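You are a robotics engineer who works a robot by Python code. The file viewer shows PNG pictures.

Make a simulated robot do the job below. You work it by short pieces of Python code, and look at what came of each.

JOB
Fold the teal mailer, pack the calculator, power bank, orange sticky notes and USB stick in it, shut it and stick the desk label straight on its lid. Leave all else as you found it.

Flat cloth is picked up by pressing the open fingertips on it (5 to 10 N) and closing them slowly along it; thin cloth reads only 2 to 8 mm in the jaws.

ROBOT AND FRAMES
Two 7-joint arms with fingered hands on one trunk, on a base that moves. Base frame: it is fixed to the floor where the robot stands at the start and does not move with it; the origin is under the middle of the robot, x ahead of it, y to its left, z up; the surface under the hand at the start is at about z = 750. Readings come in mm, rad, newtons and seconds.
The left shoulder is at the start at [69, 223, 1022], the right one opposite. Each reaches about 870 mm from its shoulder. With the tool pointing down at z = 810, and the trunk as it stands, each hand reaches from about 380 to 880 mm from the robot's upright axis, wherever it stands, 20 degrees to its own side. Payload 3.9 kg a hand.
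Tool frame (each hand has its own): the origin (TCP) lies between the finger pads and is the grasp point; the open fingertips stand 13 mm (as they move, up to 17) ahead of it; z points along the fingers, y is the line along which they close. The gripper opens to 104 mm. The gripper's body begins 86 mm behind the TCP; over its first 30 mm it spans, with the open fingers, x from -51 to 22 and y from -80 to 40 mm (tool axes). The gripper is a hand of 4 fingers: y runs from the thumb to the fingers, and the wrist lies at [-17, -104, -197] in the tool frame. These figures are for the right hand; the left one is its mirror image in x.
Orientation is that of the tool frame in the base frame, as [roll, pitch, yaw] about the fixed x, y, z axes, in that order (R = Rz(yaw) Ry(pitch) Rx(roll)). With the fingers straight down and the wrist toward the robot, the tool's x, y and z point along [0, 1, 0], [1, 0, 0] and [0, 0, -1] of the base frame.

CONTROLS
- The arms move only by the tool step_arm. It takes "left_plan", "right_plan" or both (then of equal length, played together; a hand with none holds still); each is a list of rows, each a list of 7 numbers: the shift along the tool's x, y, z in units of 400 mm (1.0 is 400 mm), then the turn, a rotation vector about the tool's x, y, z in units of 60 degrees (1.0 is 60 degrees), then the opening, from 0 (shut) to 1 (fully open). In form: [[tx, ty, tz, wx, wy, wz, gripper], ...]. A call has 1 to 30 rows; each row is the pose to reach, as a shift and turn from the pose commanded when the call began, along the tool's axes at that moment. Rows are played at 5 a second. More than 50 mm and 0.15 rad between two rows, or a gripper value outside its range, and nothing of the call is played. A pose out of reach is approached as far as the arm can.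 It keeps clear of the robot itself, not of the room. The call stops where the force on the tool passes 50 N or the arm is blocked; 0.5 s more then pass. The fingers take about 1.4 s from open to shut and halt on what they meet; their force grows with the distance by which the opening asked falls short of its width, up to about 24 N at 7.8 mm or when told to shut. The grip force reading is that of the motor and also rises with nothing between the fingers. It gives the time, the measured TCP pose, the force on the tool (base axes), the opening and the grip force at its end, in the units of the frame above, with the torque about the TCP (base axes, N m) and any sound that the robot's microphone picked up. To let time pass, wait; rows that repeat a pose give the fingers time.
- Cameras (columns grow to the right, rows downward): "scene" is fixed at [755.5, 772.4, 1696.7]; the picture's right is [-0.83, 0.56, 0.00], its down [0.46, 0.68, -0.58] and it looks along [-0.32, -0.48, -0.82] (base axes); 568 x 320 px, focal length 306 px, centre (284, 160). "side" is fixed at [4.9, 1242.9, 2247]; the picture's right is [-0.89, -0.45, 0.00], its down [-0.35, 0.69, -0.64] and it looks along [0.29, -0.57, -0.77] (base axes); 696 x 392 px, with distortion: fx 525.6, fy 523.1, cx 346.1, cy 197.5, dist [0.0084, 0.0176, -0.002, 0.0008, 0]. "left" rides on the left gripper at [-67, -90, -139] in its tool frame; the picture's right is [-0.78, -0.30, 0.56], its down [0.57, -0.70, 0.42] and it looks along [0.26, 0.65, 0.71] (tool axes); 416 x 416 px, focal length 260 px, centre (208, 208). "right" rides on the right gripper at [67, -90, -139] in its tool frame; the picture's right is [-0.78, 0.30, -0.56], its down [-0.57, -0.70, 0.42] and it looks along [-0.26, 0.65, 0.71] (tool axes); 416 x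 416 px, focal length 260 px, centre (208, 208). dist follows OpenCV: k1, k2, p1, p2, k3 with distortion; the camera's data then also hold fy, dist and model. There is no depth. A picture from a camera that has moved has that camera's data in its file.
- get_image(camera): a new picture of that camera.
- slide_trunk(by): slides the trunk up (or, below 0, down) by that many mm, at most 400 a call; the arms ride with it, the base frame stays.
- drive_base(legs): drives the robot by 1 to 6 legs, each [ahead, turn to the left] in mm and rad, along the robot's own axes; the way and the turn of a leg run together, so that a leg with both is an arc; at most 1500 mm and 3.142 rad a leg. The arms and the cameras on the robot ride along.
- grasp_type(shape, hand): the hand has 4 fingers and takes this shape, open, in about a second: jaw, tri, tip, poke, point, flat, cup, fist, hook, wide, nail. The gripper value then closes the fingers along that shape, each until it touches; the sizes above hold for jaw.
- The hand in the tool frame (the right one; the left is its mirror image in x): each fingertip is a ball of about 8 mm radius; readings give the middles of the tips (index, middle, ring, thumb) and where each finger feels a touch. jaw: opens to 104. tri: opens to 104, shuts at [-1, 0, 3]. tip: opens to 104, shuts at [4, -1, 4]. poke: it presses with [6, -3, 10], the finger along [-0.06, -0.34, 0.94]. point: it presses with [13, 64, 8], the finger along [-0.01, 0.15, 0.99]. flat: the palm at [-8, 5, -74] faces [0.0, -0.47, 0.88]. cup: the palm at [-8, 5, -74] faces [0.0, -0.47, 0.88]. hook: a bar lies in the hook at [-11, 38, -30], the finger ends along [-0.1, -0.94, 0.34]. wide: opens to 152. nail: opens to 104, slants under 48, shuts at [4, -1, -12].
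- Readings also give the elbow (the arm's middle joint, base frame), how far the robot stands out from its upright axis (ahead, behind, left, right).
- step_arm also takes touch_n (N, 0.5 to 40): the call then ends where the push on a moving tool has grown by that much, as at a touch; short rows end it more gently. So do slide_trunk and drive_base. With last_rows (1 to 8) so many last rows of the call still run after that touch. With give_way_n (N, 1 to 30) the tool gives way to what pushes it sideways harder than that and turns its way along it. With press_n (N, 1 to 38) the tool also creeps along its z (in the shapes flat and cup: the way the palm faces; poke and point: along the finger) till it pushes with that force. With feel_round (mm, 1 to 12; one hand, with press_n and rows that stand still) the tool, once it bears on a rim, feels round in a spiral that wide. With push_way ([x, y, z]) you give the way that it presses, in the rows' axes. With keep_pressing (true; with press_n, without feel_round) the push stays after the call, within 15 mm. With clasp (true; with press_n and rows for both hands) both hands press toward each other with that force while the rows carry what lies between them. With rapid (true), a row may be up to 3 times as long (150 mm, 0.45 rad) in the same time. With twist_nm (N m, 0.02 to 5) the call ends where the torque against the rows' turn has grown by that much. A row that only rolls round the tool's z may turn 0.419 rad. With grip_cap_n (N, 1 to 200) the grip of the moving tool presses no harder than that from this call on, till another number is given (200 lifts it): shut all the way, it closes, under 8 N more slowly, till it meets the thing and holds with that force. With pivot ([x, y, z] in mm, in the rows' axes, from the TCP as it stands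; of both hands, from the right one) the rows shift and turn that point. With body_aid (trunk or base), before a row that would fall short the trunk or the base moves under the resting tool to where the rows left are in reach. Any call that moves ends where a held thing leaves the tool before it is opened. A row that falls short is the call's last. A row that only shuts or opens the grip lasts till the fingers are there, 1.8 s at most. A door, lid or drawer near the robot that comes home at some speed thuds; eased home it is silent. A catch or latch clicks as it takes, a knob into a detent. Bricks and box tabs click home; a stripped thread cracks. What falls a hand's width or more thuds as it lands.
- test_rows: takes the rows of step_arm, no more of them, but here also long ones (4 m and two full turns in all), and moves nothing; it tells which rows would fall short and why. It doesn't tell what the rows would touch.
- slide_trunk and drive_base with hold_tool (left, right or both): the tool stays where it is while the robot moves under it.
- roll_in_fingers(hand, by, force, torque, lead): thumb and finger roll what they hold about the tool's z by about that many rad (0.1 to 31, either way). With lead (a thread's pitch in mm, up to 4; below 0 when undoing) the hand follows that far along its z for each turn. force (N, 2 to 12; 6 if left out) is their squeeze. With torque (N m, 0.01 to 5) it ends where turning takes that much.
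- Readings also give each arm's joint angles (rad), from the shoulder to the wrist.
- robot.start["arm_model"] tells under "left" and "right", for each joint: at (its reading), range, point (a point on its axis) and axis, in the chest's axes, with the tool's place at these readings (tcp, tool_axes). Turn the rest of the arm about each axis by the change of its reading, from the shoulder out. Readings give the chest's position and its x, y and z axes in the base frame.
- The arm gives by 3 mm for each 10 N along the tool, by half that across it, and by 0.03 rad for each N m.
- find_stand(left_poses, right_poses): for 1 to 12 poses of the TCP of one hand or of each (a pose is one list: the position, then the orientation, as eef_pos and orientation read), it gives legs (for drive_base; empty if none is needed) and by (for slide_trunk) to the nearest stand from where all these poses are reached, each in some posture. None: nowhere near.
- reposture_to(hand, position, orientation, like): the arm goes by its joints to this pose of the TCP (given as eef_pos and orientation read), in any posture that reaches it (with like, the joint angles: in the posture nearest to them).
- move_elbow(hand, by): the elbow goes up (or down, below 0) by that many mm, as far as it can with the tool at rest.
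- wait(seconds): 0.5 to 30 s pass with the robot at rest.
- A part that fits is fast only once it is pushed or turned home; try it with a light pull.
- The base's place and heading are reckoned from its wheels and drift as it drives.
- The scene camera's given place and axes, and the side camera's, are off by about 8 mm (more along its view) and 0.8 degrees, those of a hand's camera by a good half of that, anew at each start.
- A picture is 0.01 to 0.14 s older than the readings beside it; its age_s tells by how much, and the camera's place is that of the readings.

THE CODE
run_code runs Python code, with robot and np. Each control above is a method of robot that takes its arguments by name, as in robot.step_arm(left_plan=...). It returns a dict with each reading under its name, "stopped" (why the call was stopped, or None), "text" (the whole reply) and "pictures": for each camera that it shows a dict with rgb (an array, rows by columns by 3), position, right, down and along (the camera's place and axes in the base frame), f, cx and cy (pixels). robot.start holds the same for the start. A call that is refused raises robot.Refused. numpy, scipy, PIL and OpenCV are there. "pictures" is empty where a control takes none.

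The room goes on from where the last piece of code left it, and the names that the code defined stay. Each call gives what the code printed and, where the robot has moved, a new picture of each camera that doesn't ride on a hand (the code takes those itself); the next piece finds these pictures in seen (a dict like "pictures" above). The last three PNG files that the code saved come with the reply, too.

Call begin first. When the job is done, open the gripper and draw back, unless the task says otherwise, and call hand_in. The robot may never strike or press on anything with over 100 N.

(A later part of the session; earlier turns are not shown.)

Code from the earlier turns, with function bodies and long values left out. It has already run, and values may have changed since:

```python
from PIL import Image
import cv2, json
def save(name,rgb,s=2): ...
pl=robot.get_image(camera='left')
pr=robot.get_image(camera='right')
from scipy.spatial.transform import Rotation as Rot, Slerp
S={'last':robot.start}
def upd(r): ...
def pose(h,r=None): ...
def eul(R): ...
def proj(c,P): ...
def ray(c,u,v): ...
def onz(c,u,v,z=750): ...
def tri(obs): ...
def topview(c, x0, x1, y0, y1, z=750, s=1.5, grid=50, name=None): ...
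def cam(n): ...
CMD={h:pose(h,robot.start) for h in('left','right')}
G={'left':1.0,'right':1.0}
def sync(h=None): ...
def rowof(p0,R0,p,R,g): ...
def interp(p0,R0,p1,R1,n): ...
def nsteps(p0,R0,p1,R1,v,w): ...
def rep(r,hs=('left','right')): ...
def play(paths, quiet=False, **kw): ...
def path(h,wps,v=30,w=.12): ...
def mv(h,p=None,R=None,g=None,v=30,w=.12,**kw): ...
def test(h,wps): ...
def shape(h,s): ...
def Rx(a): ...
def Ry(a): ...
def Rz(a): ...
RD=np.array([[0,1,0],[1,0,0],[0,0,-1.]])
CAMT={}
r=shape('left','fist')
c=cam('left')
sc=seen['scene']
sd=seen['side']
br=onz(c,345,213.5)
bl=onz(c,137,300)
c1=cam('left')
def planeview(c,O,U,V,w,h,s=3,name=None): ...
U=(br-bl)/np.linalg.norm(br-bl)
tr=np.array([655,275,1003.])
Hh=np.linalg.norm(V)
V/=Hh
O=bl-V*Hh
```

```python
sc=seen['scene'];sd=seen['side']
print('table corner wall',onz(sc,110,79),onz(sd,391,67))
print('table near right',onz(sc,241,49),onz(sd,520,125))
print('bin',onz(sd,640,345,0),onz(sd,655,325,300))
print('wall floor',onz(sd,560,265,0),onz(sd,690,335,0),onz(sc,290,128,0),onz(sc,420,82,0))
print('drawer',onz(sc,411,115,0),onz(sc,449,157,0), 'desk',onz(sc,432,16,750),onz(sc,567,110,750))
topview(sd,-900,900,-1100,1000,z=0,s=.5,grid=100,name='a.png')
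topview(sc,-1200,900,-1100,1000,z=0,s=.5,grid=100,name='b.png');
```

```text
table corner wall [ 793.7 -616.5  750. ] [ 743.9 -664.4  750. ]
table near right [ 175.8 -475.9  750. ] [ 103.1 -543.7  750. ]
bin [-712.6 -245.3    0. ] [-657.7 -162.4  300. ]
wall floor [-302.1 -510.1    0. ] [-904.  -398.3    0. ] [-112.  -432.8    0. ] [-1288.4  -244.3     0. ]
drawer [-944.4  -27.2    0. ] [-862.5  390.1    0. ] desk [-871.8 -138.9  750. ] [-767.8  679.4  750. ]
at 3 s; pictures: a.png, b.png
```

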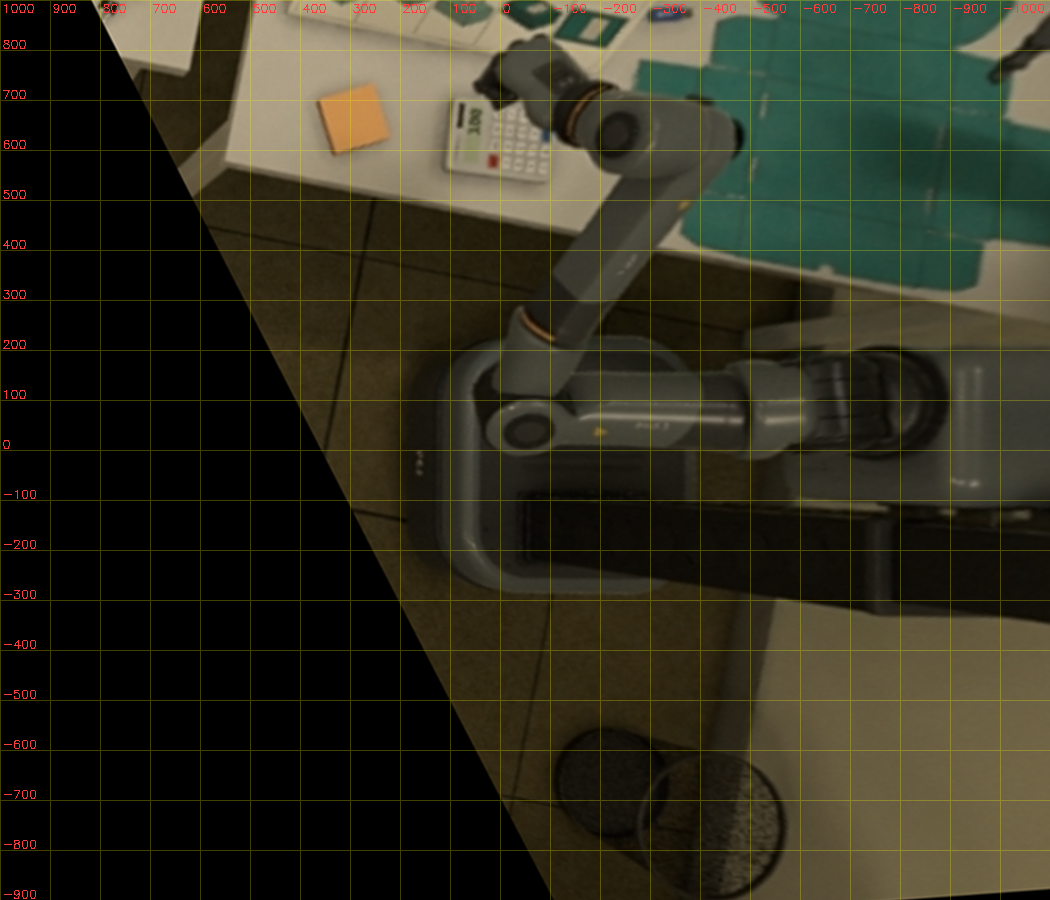

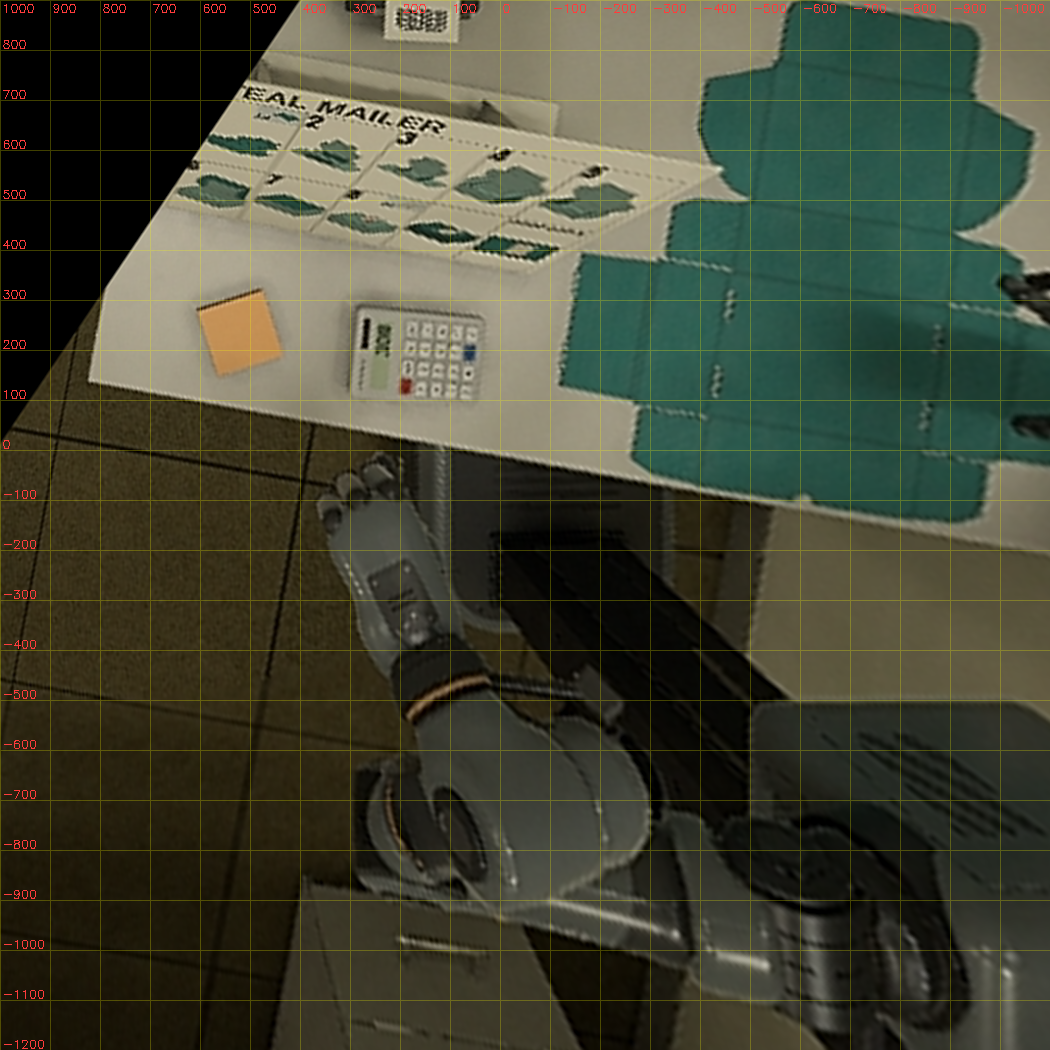

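```python
r=upd(robot.slide_trunk(by=170)); sync(); rep(r)
mv('left',[420,330,1160],RD)
r=upd(robot.drive_base(legs=[[0,1.0],[115,0],[0,-1.157],[-185,0]])); sync(); rep(r)
print(r['robot x, y, heading'],r['stands out'],r['right_elbow'])
```

```text
L p [ 409.4  559.1 1169.6] F [-0.5 -0.2 -0.6] w 0.0 gf 0.1 | R p [ 504.4  -11.3 1153.8] F [0.2 0.8 0.3] w 103.6 gf 0.0 | stop: None 
L p [ 420.4  332.2 1161.7] F [ 0.4 -0.2  0.1] w 0.0 gf 0.1 | stop: None {"left joints allow a turn about the tool's z of": [2.269, -2.269]}
L p [ 346.8  387.7 1161.8] F [-0.7  0.6 -0.3] w 0.0 gf 0.0 | R p [ 373.4   35.9 1153. ] F [ 0.7 -0.4  0.7] w 103.9 gf 0.0 | stop: None 
[-120.6, 125.8, -0.154] [583.0, 240.0, 584.0, 420.0] [165.5, -273.5, 1241.3]
at 16 s; pictures: scene, side
```

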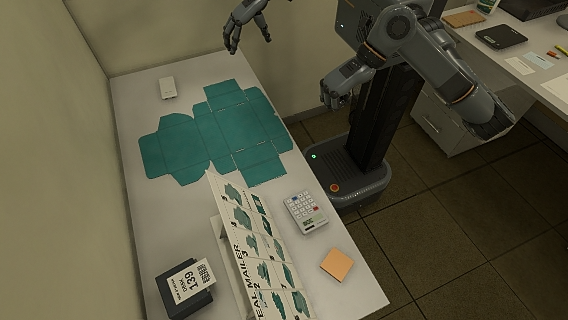

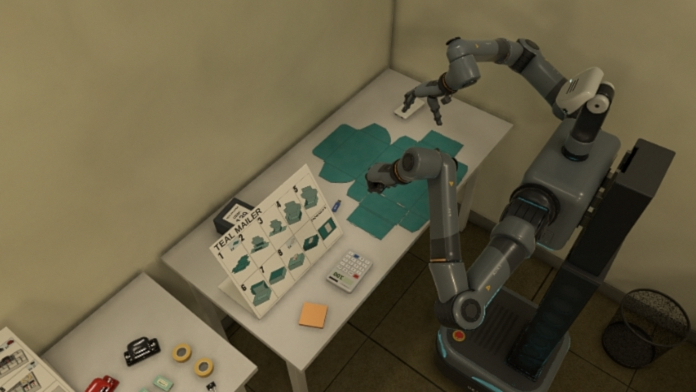

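```python
sc0=seen['scene'];sd0=seen['side']
shape('right','fist')
V0={}
V0['r0']=cam('right');V0['l0']=cam('left')
r=upd(robot.slide_trunk(by=-110)); sync()
mv('right',[400,-110,1030],Rz(-9)@RD)
V0['r1']=cam('right')
mv('left',[400,200,1030],Rz(-20)@RD)
V0['l1']=cam('left')
print(S['last']['right_elbow'],S['last']['left_elbow'],S['last']['chest position'])
Image.fromarray(np.vstack([np.hstack([V0['l0']['rgb'],V0['r0']['rgb']]),np.hstack([V0['l1']['rgb'],V0['r1']['rgb']])])).resize((1500,1500),Image.LANCZOS).save('a.png')
```

```text
R p [ 399.3 -112.1 1027.5] F [ 0.1 -1.   0.4] w 0.0 gf 0.1 | stop: None {"right joints allow a turn about the tool's z of": [5.76, -0.524]}
L p [ 400.2  199.9 1030.7] F [ 0.1 -0.3 -0.4] w 0.0 gf 0.1 | stop: None {"left joints allow a turn about the tool's z of": [1.745, -0.873]}
[75.7, -352.5, 1113.6] [69.2, 502.3, 1299.0] [-122.1, 126.4, 1078.7]
at 23 s; pictures: scene, side, a.png
```

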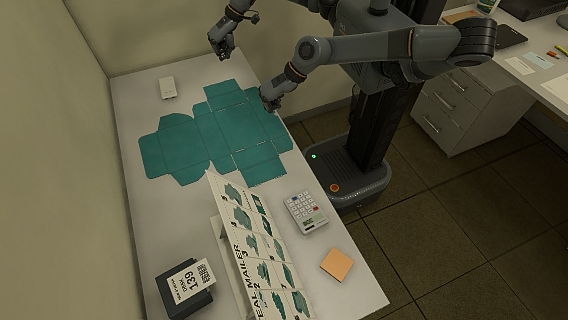

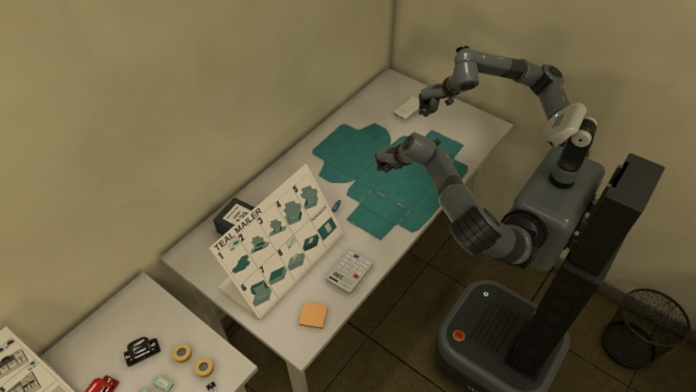

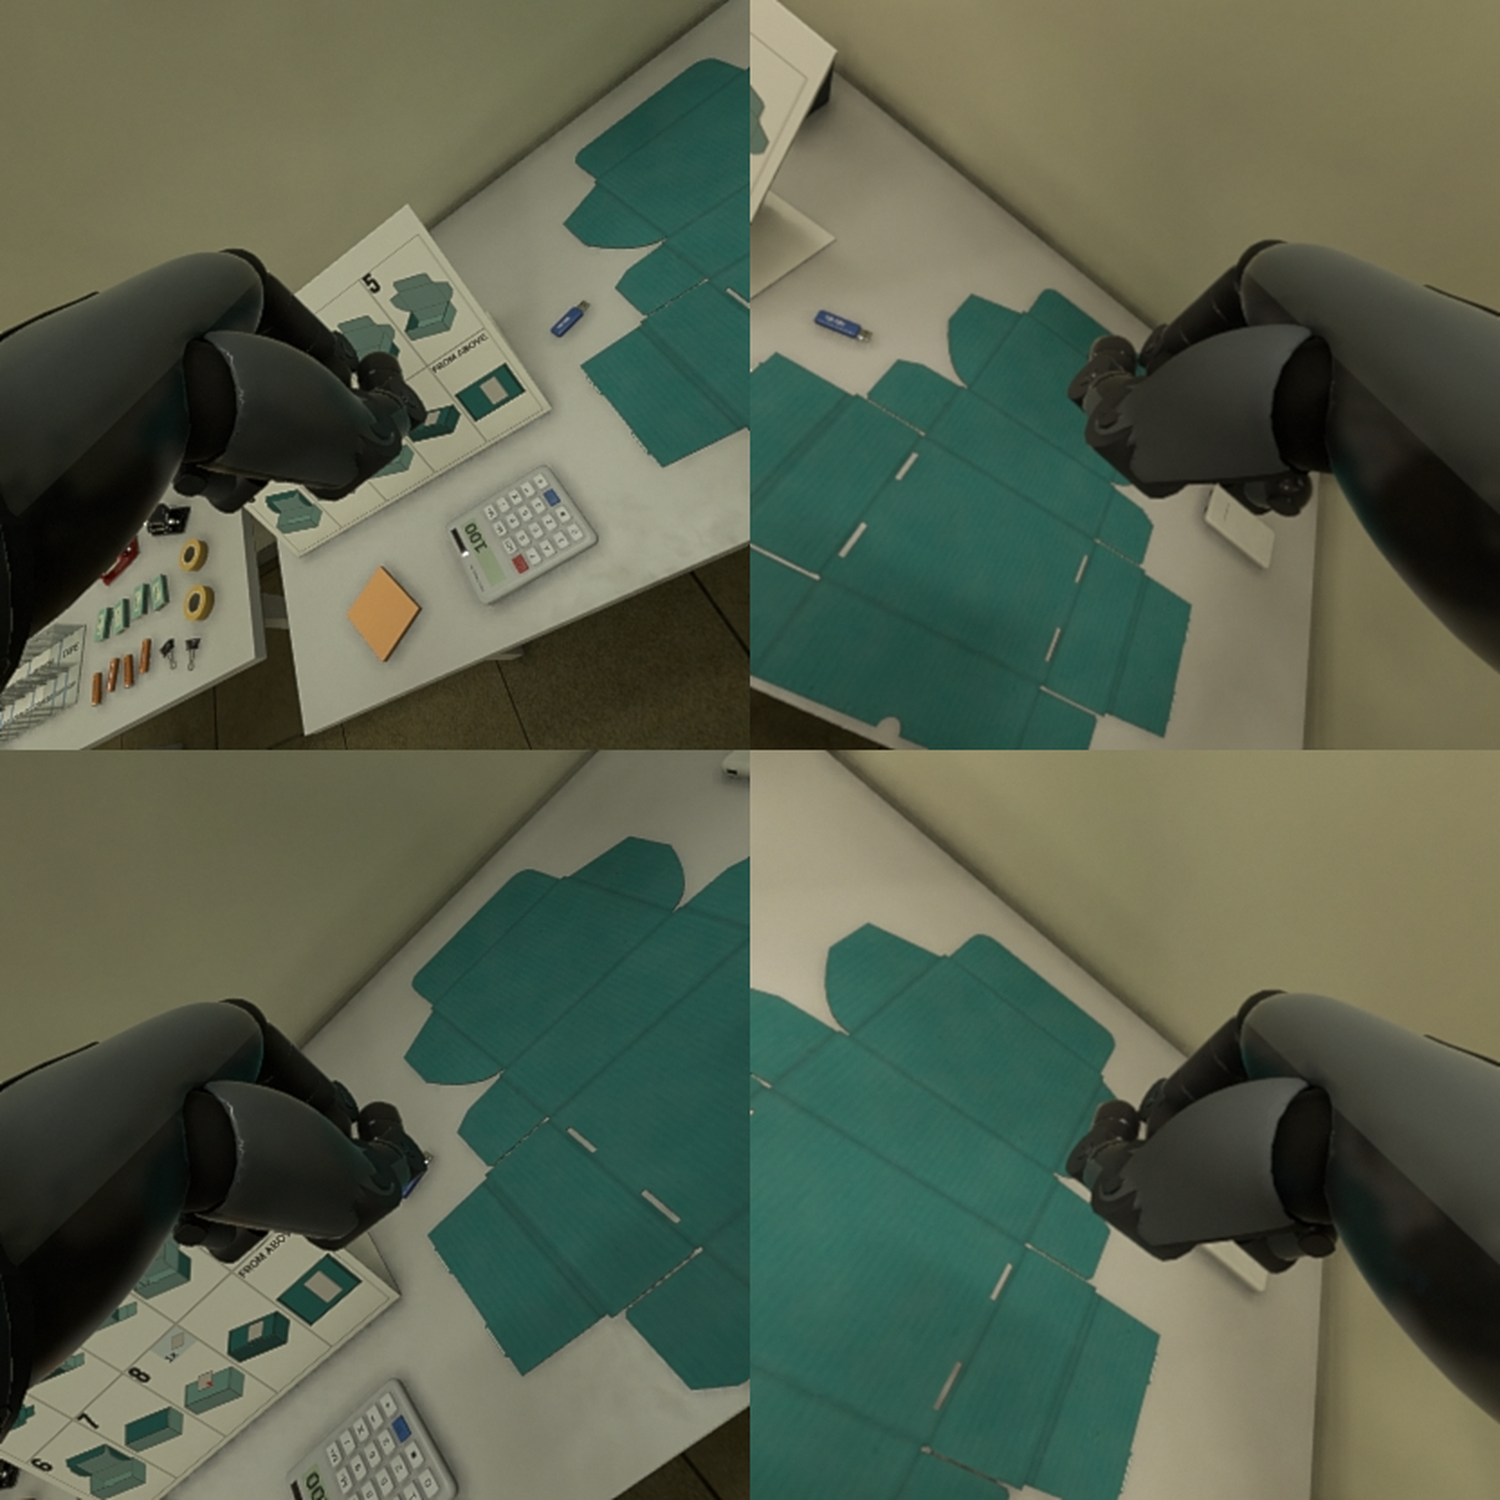

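```python
for k,n in (('r0','a'),('r1','b'),('l1','c')):
    topview(V0[k],230,860,-350,300,z=752,s=2.2,name=n+'.png')
```

```text
at 23 s; pictures: a.png, b.png, c.png
```

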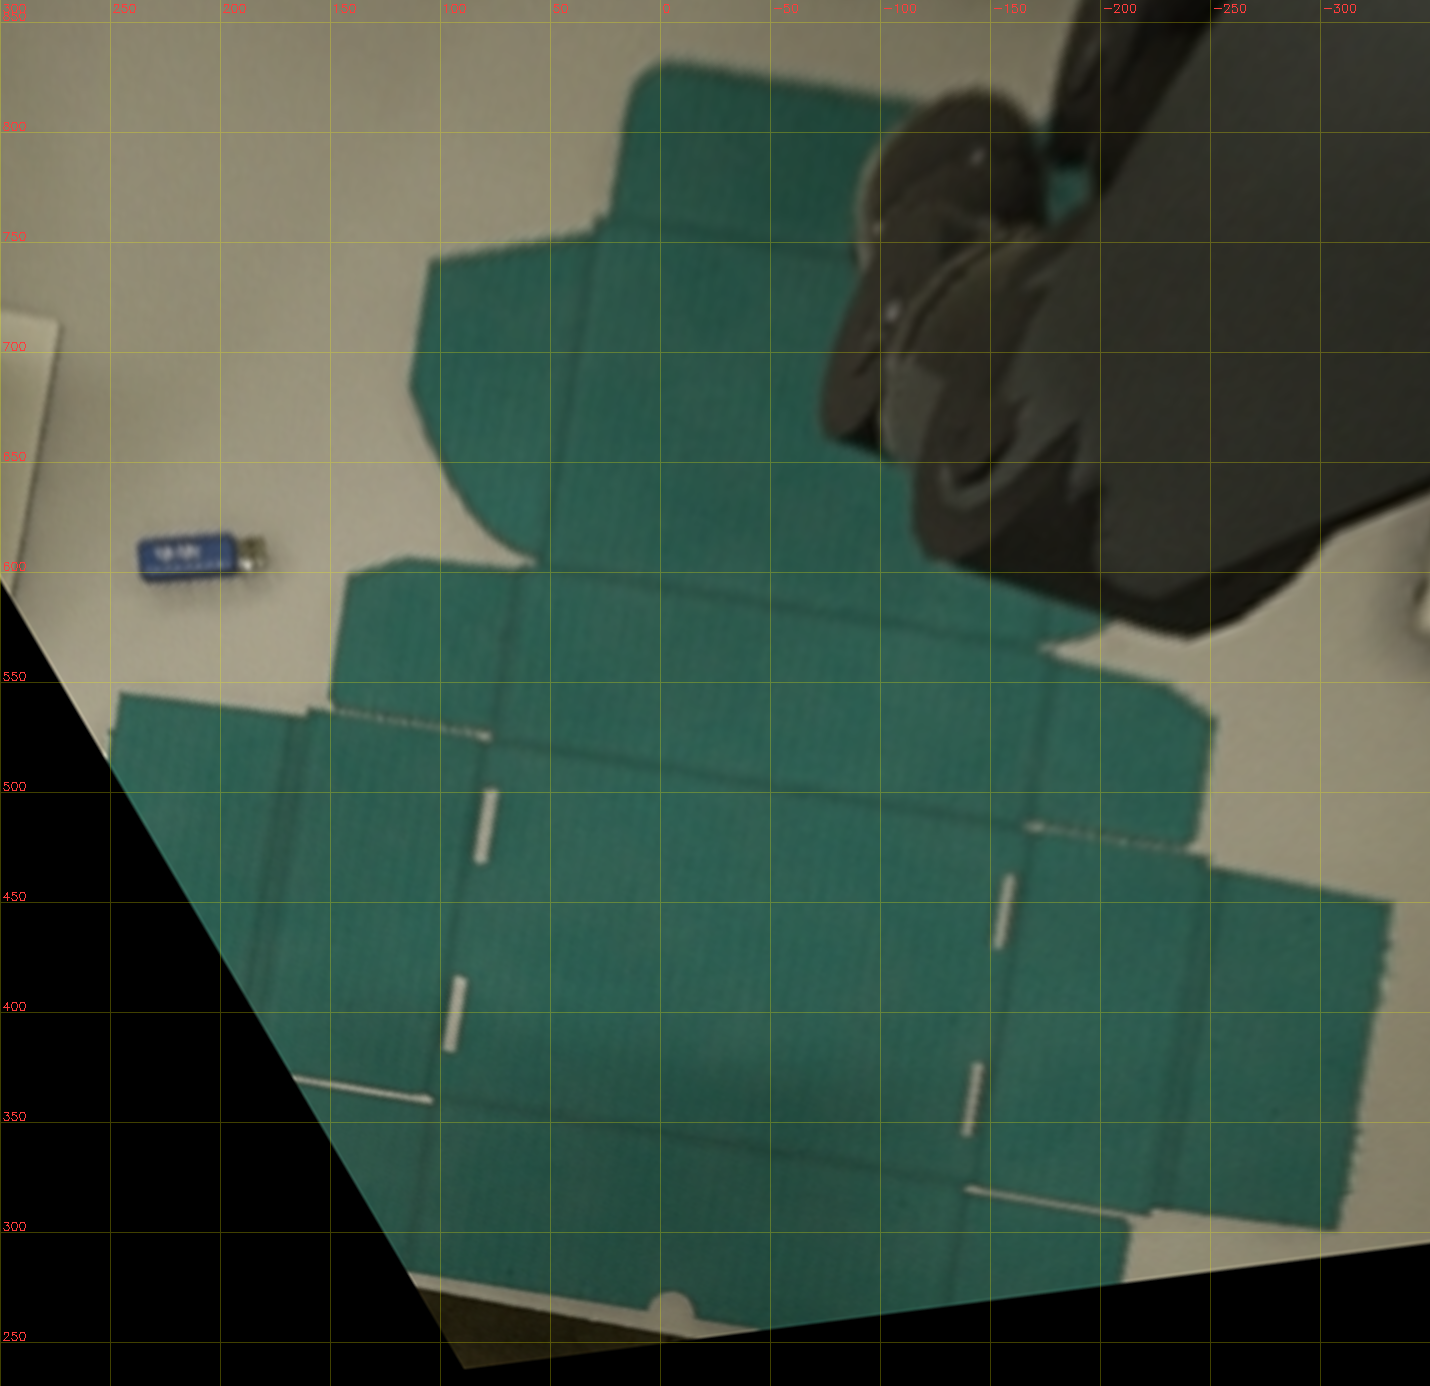

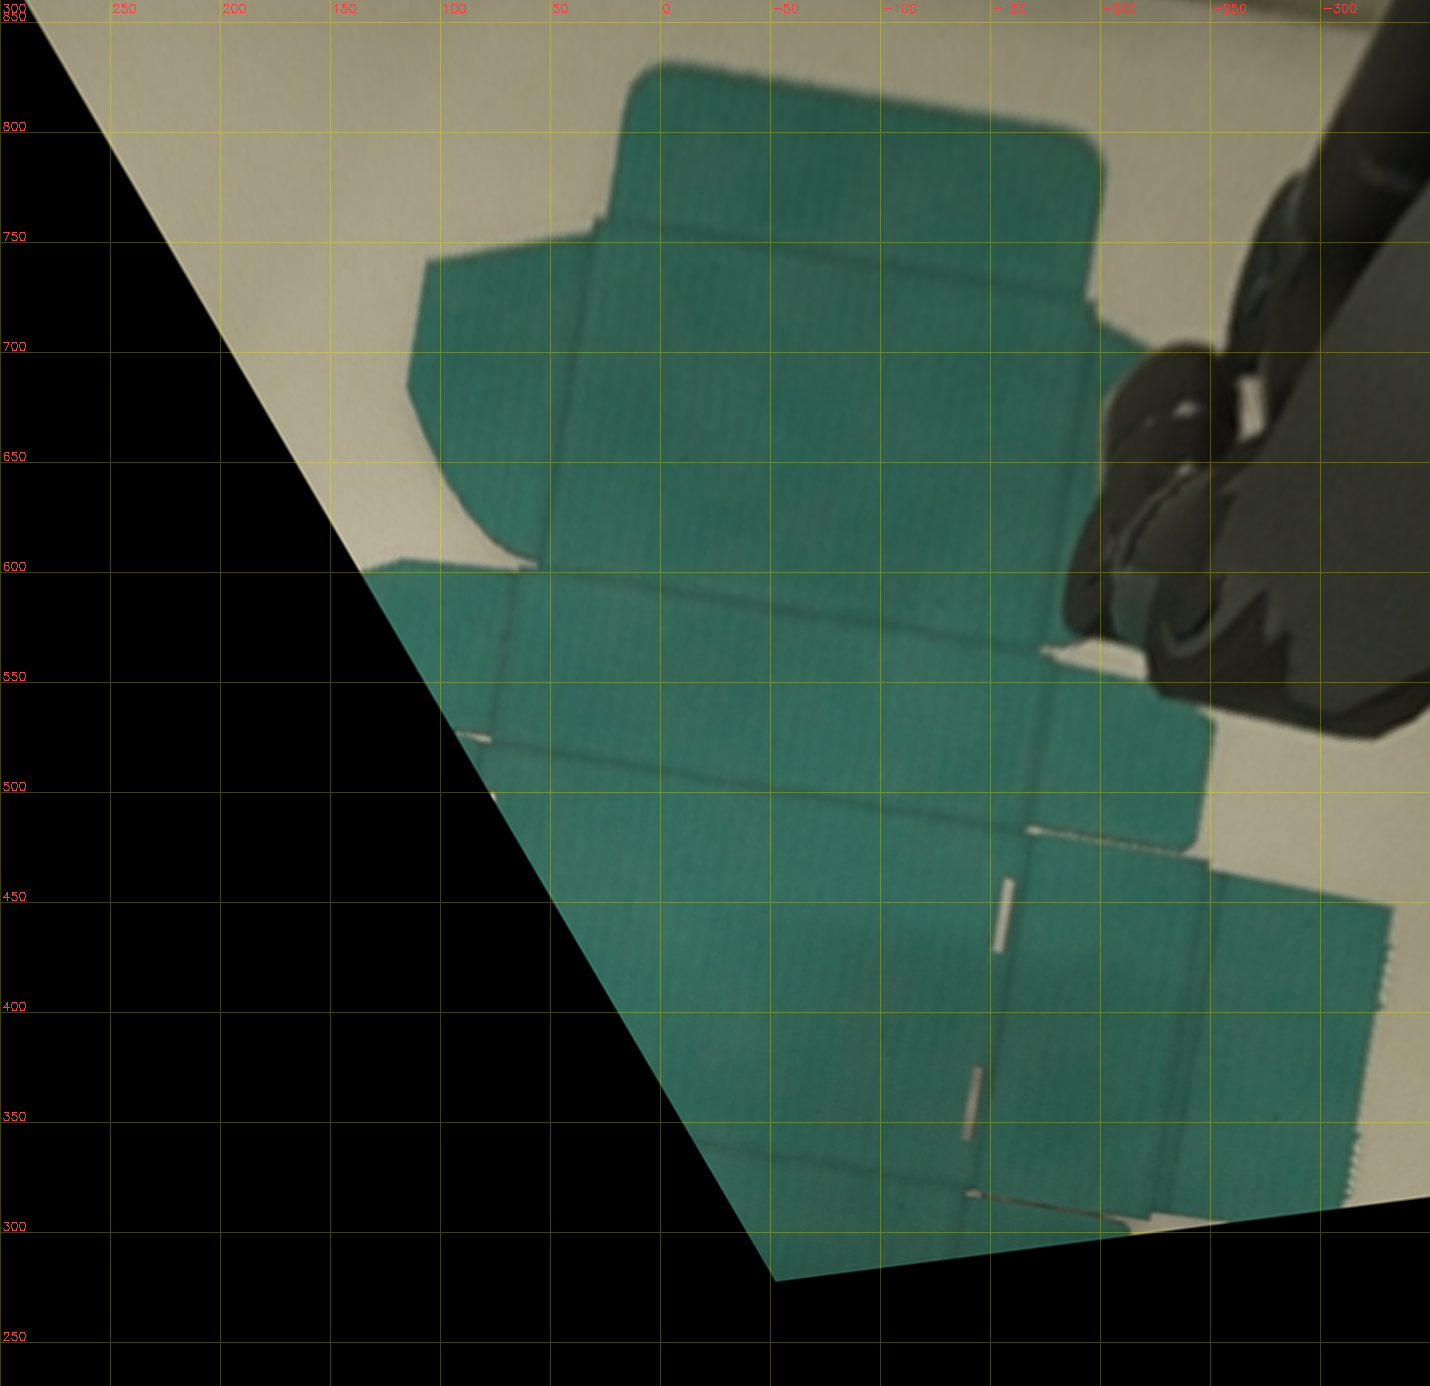

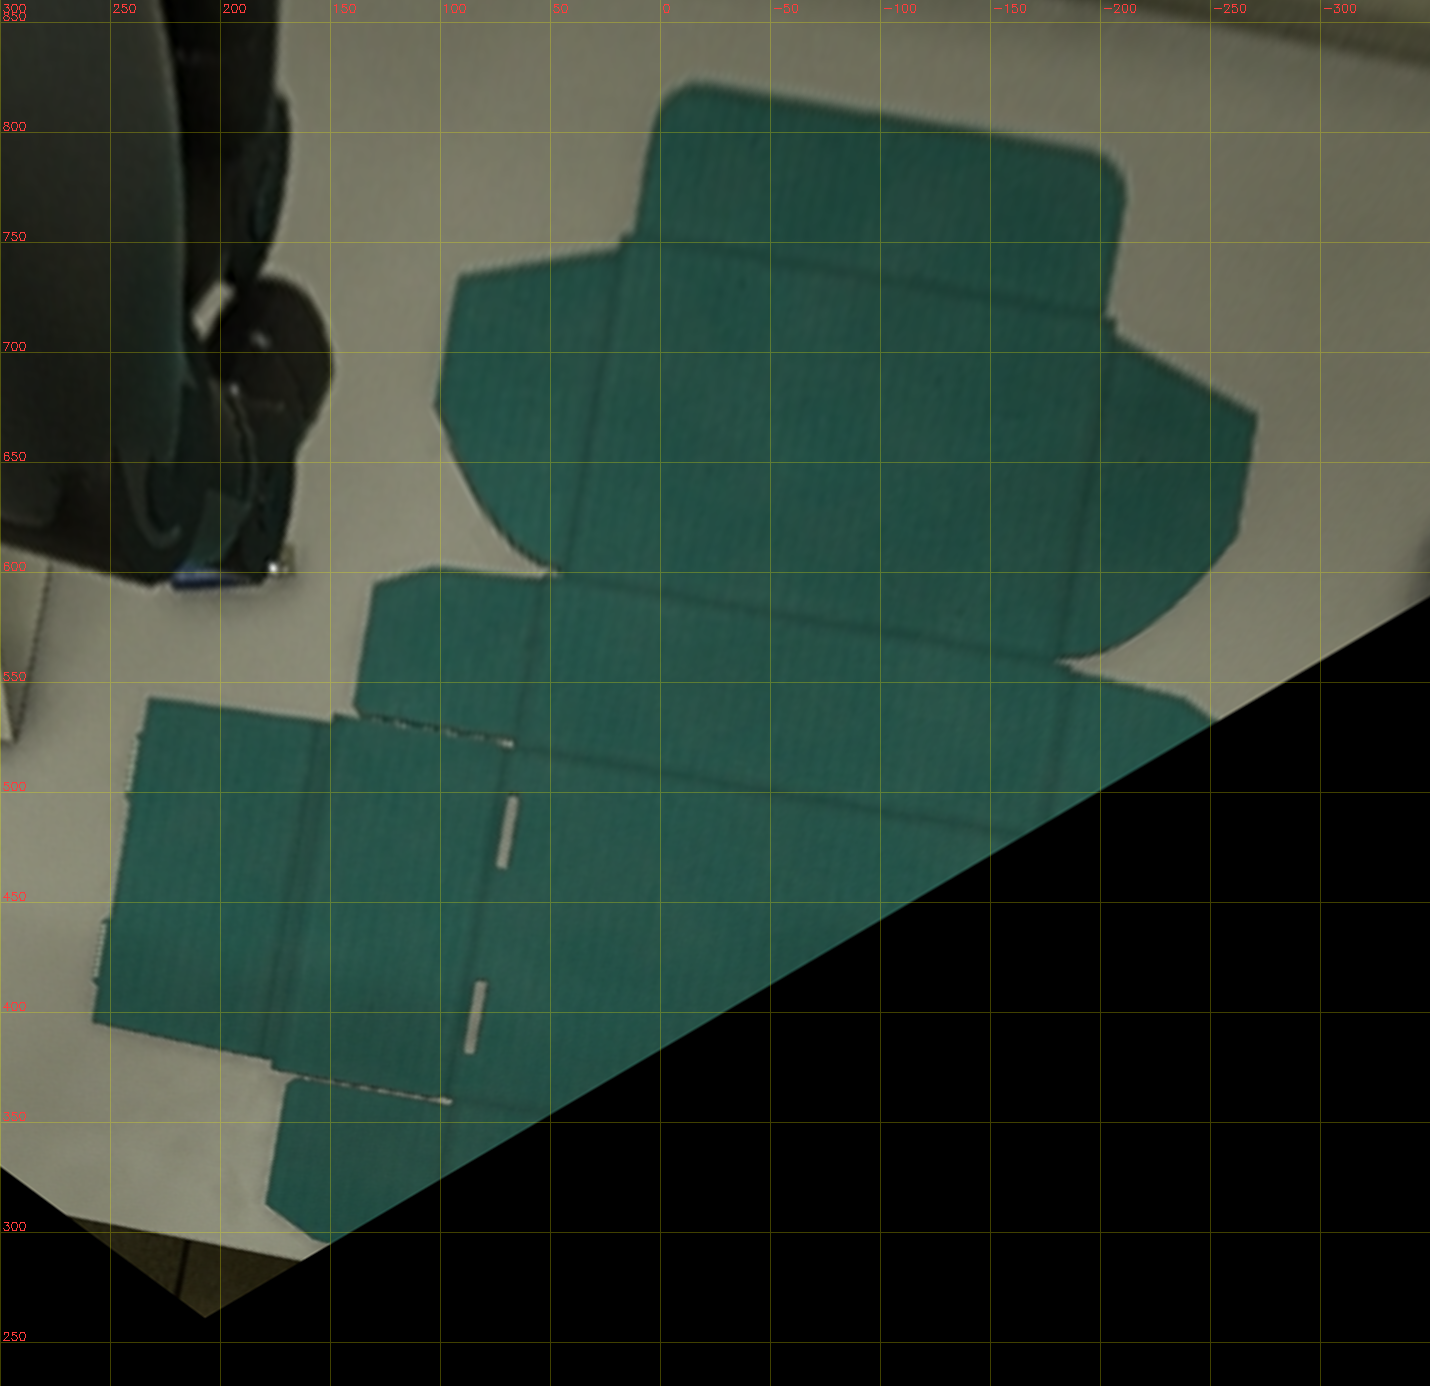

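```python
from scipy.optimize import least_squares
AM=robot.start['arm_model']
def fk(h,q,r=None):
    r=r or S['last'];m=AM[h]
    C=np.array(r['chest axes']).T; c0=np.array(r['chest position'])
    R=np.eye(3);t=np.zeros(3);pts=[];axs=[]
    for i in range(7):
        a=np.array(m['axis'][i]);p=np.array(m['point'][i])
        pts.append(R@p+t);axs.append(R@a)
        Ri=Rot.from_rotvec(a*(q[i]-m['at'][i])).as_matrix()
        t=R@(p-Ri@p)+t;R=R@Ri
    p=R@np.array(m['tcp'])+t;Rt=R@np.array(m['tool_axes']).T
    return c0+C@p,C@Rt,c0+np.array(pts)@C.T,np.array(axs)@C.T
def ik(h,p,R,q0,r=None,it=60):
    q=np.array(q0,float);lo,hi=np.array(AM[h]['range']).T;lo=lo+.05;hi=hi-.05
    for _ in range(it):
        pp,RR,pts,axs=fk(h,q,r)
        e=np.r_[(np.array(p)-pp)/300,Rot.from_matrix(R@RR.T).as_rotvec()]
        if np.linalg.norm(e)<1e-3:break
        J=np.vstack([np.cross(axs,pp-pts).T/300,axs.T])
        for _2 in range(3):
            dq=J.T@np.linalg.solve(J@J.T+1e-3*np.eye(6),e)
            blk=((q<=lo+1e-6)&(dq<0))|((q>=hi-1e-6)&(dq>0))
            if not blk.any():break
            J[:,blk]=0
        dq*=min(1,.4/np.abs(dq).max());q=np.clip(q+dq,lo,hi)
    return q,np.linalg.norm(e)
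def qnow(h):return np.array(S['last'][h+'_joint angles'])
for h in('left','right'):
    p,R,pts,_=fk(h,qnow(h));print(h,p-pose(h)[0],Rot.from_matrix(R.T@pose(h)[1]).magnitude(),pts[3],np.round(qnow(h),2).tolist())
mv('left',[380,330,1080],Rz(-55)@RD); V0['l2']=cam('left')
mv('right',[400,60,1000],Rz(-60)@RD); V0['r2']=cam('right');print(S['last']['right_elbow'])
mv('right',[330,-20,900],Rz(-9)@RD); V0['r3']=cam('right');print(S['last']['right_elbow'])
mv('left',[360,170,920],Rz(-45)@RD); V0['l3']=cam('left')
def mosaic(cs,name='a.png',s=1.8,nc=2):
    ims=[c['rgb'] for c in cs]
    while len(ims)%nc:ims.append(ims[0]*0)
    save(name,np.vstack([np.hstack(ims[i:i+nc]) for i in range(0,len(ims),nc)]),s)
mosaic([V0[k] for k in('l2','r2','l3','r3')])
```

```text
left [-0.2 -1.1  0.6] 0.002374511876473675 [  70.6  501.  1299.9] [-0.25, 2.44, 0.61, 2.28, 1.8, -0.76, 1.01]
right [ 0.8 -0.9  0.5] 0.002512670259307943 [  76.3 -354.7 1116.6] [1.22, 1.24, -0.69, 1.86, -1.9, 1.54, -2.32]
L p [ 380.2  330.6 1079.7] F [ 0.1 -1.2 -0.6] w 0.0 gf 0.1 | stop: None {"left joints allow a turn about the tool's z of": [1.745, -2.618]}
R p [399.2  58.3 996.9] F [ 0.7 -0.3  0.7] w 0.0 gf 0.0 | stop: None {"right joints allow a turn about the tool's z of": [4.538, -1.745]}
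[203.0, -174.4, 1184.7]
R p [330.  -21.3 897. ] F [ 0.  -1.1  0.7] w 0.0 gf 0.1 | stop: None {"right joints allow a turn about the tool's z of": [5.236, -0.698]}
[93.6, -329.3, 1173.1]
L p [359.5 169.6 919.9] F [1.1 0.5 0. ] w 0.0 gf 0.0 | stop: None {"left joints allow a turn about the tool's z of": [0.0, -1.047]}
at 32 s; pictures: scene, side, a.png
```

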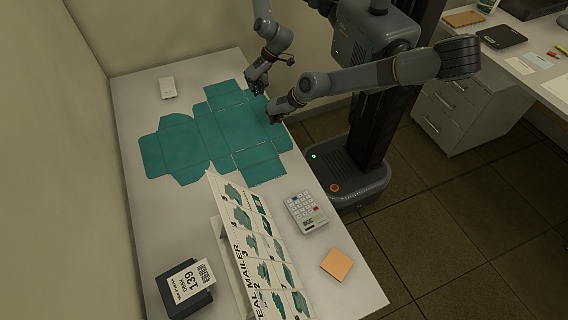

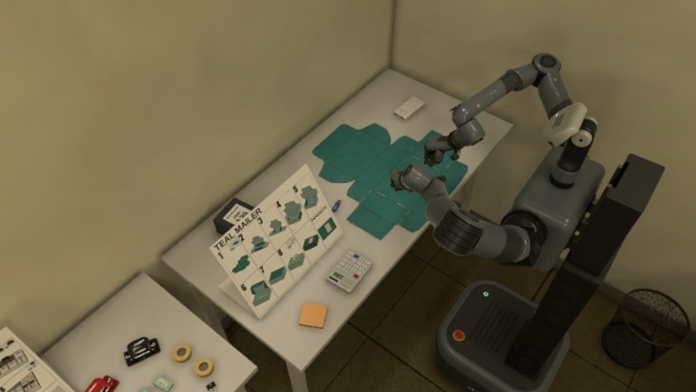

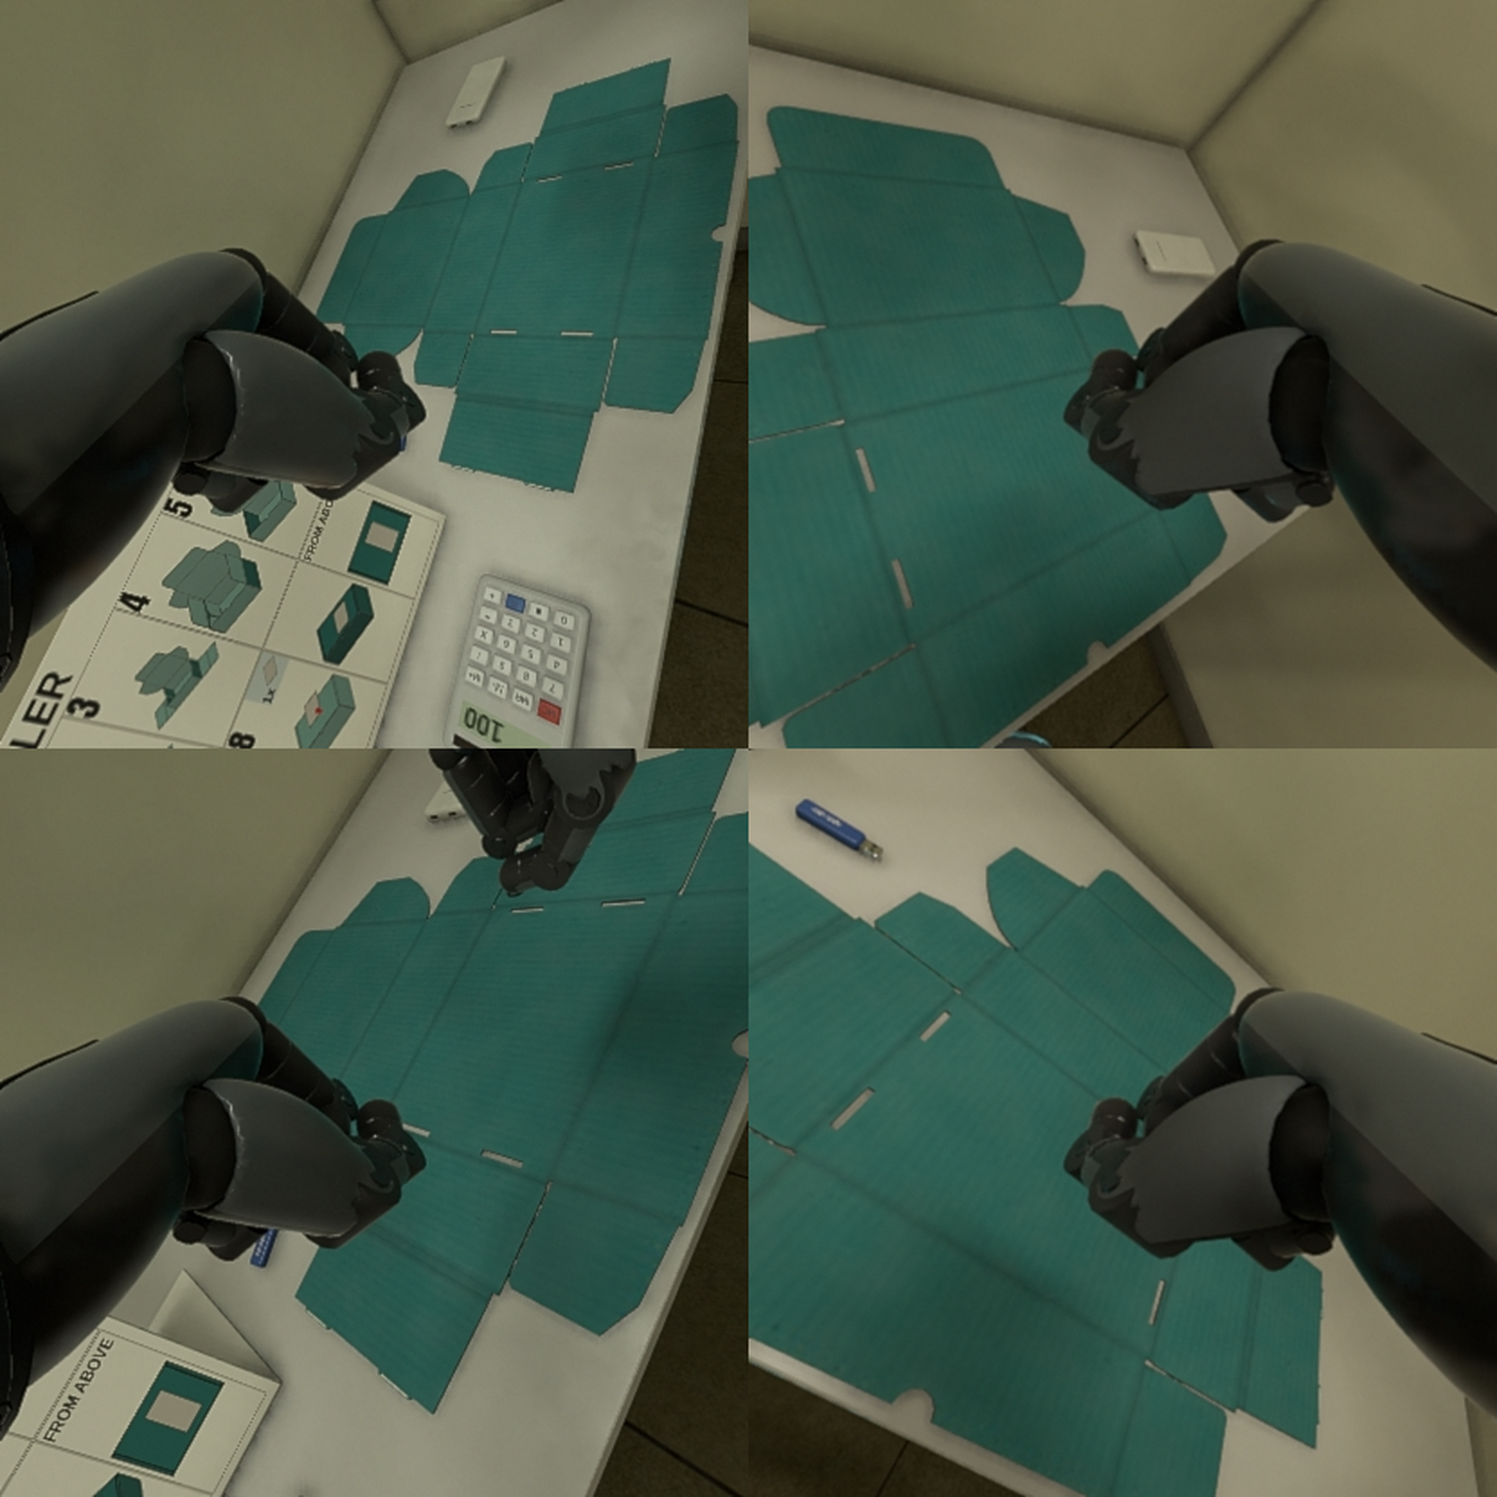

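```python
from scipy.ndimage import map_coordinates
def adj(c,d):
    M=np.stack([c['right'],c['down'],c['along']],1); U_,_,Vt=np.linalg.svd(M);M=U_@Vt
    M2=M@Rot.from_rotvec(np.radians(d[3:6])).as_matrix()
    o=dict(c);o['position']=np.array(c['position'])+M@d[:3];o['right'],o['down'],o['along']=M2.T;return o
SEG=[((-163.5,20),(-163.5,112),(-1,0)),((-138,198.5),(-95,198.5),(0,1)),((-20,293.2),(20,293.2),(0,1)),
((79,220),(75.8,288),(1,0)),((-79,220),(-75.8,288),(-1,0)),((95,198.5),(138,198.5),(0,1)),((240,186),(288,186),(0,1)),
((316,122),(295,180),(.94,.34)),((332,108),(376,108),(0,1)),((398.8,0),(398.8,85),(1,0))]
SID=[0,1,2,3,3,1,4,5,6,7]
PT=[];NM=[];ID=[]
for (a,b,n),i in zip(SEG,SID):
    for t in np.linspace(0,1,7):
        for sg in(1,-1):
            PT.append((np.array(a)*(1-t)+np.array(b)*t)*[1,sg]);NM.append(np.array(n)*[1,sg]);ID.append(i)
PT,NM,ID=np.array(PT),np.array(NM,float),np.array(ID)
VV=dict(V0);VV['scene']=sc0;VV['side']=sd0;VV['rs']=pr['pictures']['right']; del VV['rs']
ci={'l':0,'r':1,'scene':2,'side':3}
def cidx(k):return ci[k] if k in ci else ci[k[0]]
def world(x,P,N,I,c):
    R=Rz(x[2])[:2,:2];p=(P+N*x[4:12][I][:,None])@R.T+x[:2];n=N@R.T
    facing=((np.array(c['position'])[:2]-p)*n).sum(1)>0
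    return np.c_[p,np.where(facing,x[3],x[3]+2.5)],np.c_[n,0*n[:,0]]
x=np.zeros(12+24);x[:4]=[422.4,-31.4,-9.4,750]
x0=x.copy()
for it,rg in enumerate([22,14,8,5,4]):
    obs=[]
    for k,c0 in VV.items():
        c=adj(c0,x[12+6*cidx(k):18+6*cidx(k)]);P,N=world(x,PT,NM,ID,c)
        im=c['rgb'].astype(float);Rr=im[...,0];Gg=im[...,1];Hh_,Ww=Rr.shape
        ts=np.arange(-rg-5,rg+5.01,.25);keep=[];uvs=[]
        for j in range(len(P)):
            uv=proj(c,P[j]+ts[:,None]*N[j])
            if uv.min()<2 or uv[:,0].max()>Ww-2 or uv[:,1].max()>Hh_-2 or (P[j]-c['position'])@c['along']<50:continue
            rr=map_coordinates(Rr,[uv[:,1]-.5,uv[:,0]-.5],order=1);gg=map_coordinates(Gg,[uv[:,1]-.5,uv[:,0]-.5],order=1)
            if not(gg[0]>1.4*rr[0] and gg[0]>45):continue
            hi=np.where(rr>95)[0]
            if len(hi)==0 or hi[0]<5:continue
            top=rr[hi[0]:hi[0]+20].max();mid=(top+rr[0])/2;m=np.argmax(rr>mid)
            if abs(ts[m])>rg:continue
            f=(mid-rr[m-1])/(rr[m]-rr[m-1]);keep.append(j);uvs.append(uv[m-1]*(1-f)+uv[m]*f)
        obs.append((k,np.array(keep,int),np.array(uvs)))
    def res(x,parts=False):
        out=[]
        for k,keep,uvs in obs:
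            if len(keep)==0:out.append(np.zeros(0));continue
            c=adj(VV[k],x[12+6*cidx(k):18+6*cidx(k)]);P,N=world(x,PT[keep],NM[keep],ID[keep],c)
            a=proj(c,P);b=proj(c,P+np.c_[-N[:,1],N[:,0],N[:,2]]);t=b-a;t/=np.linalg.norm(t,axis=1)[:,None]
            d=uvs-a;out.append((d[:,0]*t[:,1]-d[:,1]*t[:,0])/.8)
        if parts:return out
        pri=np.r_[(x[3]-750)/1.5,x[4:12]/3,(x[12:24]/np.tile([3,3,3,.35,.35,.35],2)),x[24:]/np.tile([12,12,12,.8,.8,.8],2)]
        return np.r_[np.concatenate(out),pri]
    x=least_squares(res,x,loss='soft_l1').x
    print(it,[(o[0],len(o[1]),round(float(np.sqrt(np.mean(r_**2))*.8),2)) for o,r_ in zip(obs,res(x,True)) if len(r_)])
np.set_printoptions(precision=2);print(x[:4],x[4:12]);print(x[12:].reshape(4,6))
```

```text
0 [('r0', 68, 0.16), ('l0', 65, 0.51), ('r1', 65, 0.17), ('l1', 89, 0.72), ('l2', 109, 0.69), ('r2', 54, 0.13), ('r3', 79, 0.17), ('l3', 59, 1.52), ('scene', 135, 0.49), ('side', 61, 0.83)]
1 [('r0', 74, 0.17), ('l0', 66, 0.5), ('r1', 65, 0.16), ('l1', 91, 0.34), ('l2', 118, 0.31), ('r2', 58, 0.14), ('r3', 80, 0.17), ('l3', 60, 0.31), ('scene', 140, 0.1), ('side', 123, 0.11)]
2 [('r0', 77, 0.17), ('l0', 67, 0.49), ('r1', 65, 0.15), ('l1', 91, 0.36), ('l2', 120, 0.25), ('r2', 61, 0.14), ('r3', 83, 0.16), ('l3', 64, 0.36), ('scene', 140, 0.09), ('side', 125, 0.09)]
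3 [('r0', 78, 0.17), ('l0', 69, 0.49), ('r1', 65, 0.14), ('l1', 91, 0.37), ('l2', 122, 0.24), ('r2', 63, 0.14), ('r3', 84, 0.16), ('l3', 67, 0.36), ('scene', 140, 0.09), ('side', 125, 0.08)]
4 [('r0', 79, 0.17), ('l0', 69, 0.49), ('r1', 65, 0.14), ('l1', 91, 0.37), ('l2', 123, 0.24), ('r2', 63, 0.14), ('r3', 84, 0.16), ('l3', 68, 0.36), ('scene', 140, 0.09), ('side', 125, 0.08)]
[415.96 -35.87  -9.88 749.65] [-1.54  1.09 -0.94 -0.59  0.38 -2.56  1.69 -1.62]
[[ -1.89   7.63  -5.51   0.22  -0.06  -0.05]
 [  0.78   3.69   0.58  -0.5    0.18   0.18]
 [ -1.89  -4.62   3.89   0.47   0.42   0.39]
 [ -4.18   4.01 -10.49   0.11  -0.54   0.11]]
at 32 s; pictures: none, as the robot has not moved
```

```python
CAL={'left':x[12:18].copy(),'right':x[18:24].copy(),'scene':x[24:30].copy(),'side':x[30:36].copy()}
WO=np.array([x[0],x[1],750.]);WR=Rz(x[2])
def b2w(p):return (np.array(p,float)-WO)@WR
def w2b(p):return np.array(p,float)@WR.T+WO
def pose(h,r=None):
    r=r or S['last']
    return b2w(r[h+'_eef_pos']), WR.T@Rot.from_euler('xyz',r[h+'_orientation']).as_matrix()
def force(h,r=None):return np.array((r or S['last'])[h+'_wrist_force'])@WR
def cw(c,n):
    c=adj(c,CAL[n]);c['position']=b2w(c['position'])
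    for k in('right','down','along'):c[k]=np.array(c[k])@WR
    return c
def cam(n):return cw(robot.get_image(camera=n)['pictures'][n],n)
for h in CMD: CMD[h]=(b2w(CMD[h][0]),WR.T@CMD[h][1])
_fk=fk
def fk(h,q,r=None):
    p,R,pts,axs=_fk(h,q,r);return b2w(p),WR.T@R,b2w(pts),axs@WR
def tips(h,r=None):
    p,R=pose(h,r);return p+np.array((r or S['last'])[h+'_fingertips'])@R.T
def rep(r,hs=('left','right')):
    for h in hs:
        print(h[0].upper(),'p',pose(h,r)[0].round(1),'F',force(h,r).round(1),'w',r[h+'_grip_width'],'gf',r[h+'_gripper_force'],'elb',b2w(r[h+'_elbow']).round(0),end=' | ')
    ex={k:v for k,v in r.items() if k not in robot.start and k!='pictures' and 'allow a turn' not in k}
    print('stop:',r['stopped'],ex if ex else '')
np.set_printoptions(precision=2)
def onz(c,u,v,z=0):
    o,d=ray(c,u,v); return o+d*(z-o[2])/d[2]
def big(c,s=2.5):
    return cv2.resize(c['rgb'],None,fx=s,fy=s,interpolation=cv2.INTER_CUBIC)
def drawtips(im,c,s,hs=('left','right')):
    for h in hs:
        for t in tips(h):
            z=(t-c['position'])@c['along']
            if z>20:
                uv=proj(c,t)[0]*s;cv2.circle(im,(int(uv[0]),int(uv[1])),int(8*c['f']/z*s),(255,60,60),1)
def gam(im,g=.7):return (255*(im/255.)**g).astype(np.uint8)
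print('robot',b2w(S['last']['chest position']),'wall pts',b2w([794,-616,750]),b2w([176,-476,750]),'card',b2w(br),b2w(tr))
play({'left':path('left',[([-40,140,130],Rz(-20)@RD)]),'right':path('right',[([-40,-90,130],RD)])})
shape('left','nail');shape('right','nail')
play({'left':path('left',[(None,None,.35)])*5,'right':path('right',[(None,None,.35)])*5})
print(S['last']['left_fingertips'],S['last']['right_fingertips'])
ims=[]
for h in('left','right'):
    c=cam(h);im=gam(big(c));drawtips(im,c,2.5);ims.append(im)
Image.fromarray(np.hstack(ims)).save('a.png')
```

```text
robot [-558.75   69.34  328.7 ] wall pts [ 471.96 -506.67    0.  ] [-160.9  -474.77    0.  ] card [ 51.08 350.23   0.  ] [182.16 347.27 253.  ]
!! left off by [-5.32  4.44  5.4 ] ang 0.03167679583464247
!! right off by [-11.99  21.54   2.8 ] ang 0.008427365409179929
L p [-45.3 144.4 135.4] F [-0.3 -0.1  0.6] w 0.0 gf 0.0 elb [-321.  467.  468.] | R p [-52.  -68.5 132.8] F [ 0.4 -0.1  0.7] w 0.0 gf 0.0 elb [-308. -381.  416.] | stop: None {'left hand out of reach, approached as far as the arm can': 'row 3 (row 3: joint 1, 2 at its end (1 is at the shoulder); short by 9.0 mm and 0.017 rad)'}
!! left off by [-5.13  5.69  5.1 ] ang 0.03167679583464247
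!! right off by [-11.14  21.89   2.3 ] ang 0.008664596886184293
L p [-45.1 145.7 135.1] F [ 0.2  0.2 -0.8] w 36.2 gf 0.0 elb [-320.  468.  465.] | R p [-51.1 -68.1 132.3] F [ 0.4 -0.2 -0.4] w 35.7 gf 0.2 elb [-306. -385.  414.] | stop: None {'left_mean force': [-0.04, 0.07, 0.04], 'right_mean force': [0.18, 0.14, 0.06]}
[[-10.1, 25.1, -11.3], [11.0, -3.4, -45.6], [30.1, -7.0, -54.0], [0.2, -26.8, -12.7]] [[9.0, 25.1, -11.6], [-10.7, -3.5, -47.3], [-30.3, -7.0, -54.2], [0.8, -27.4, -13.4]]
at 37 s; pictures: scene, side
```

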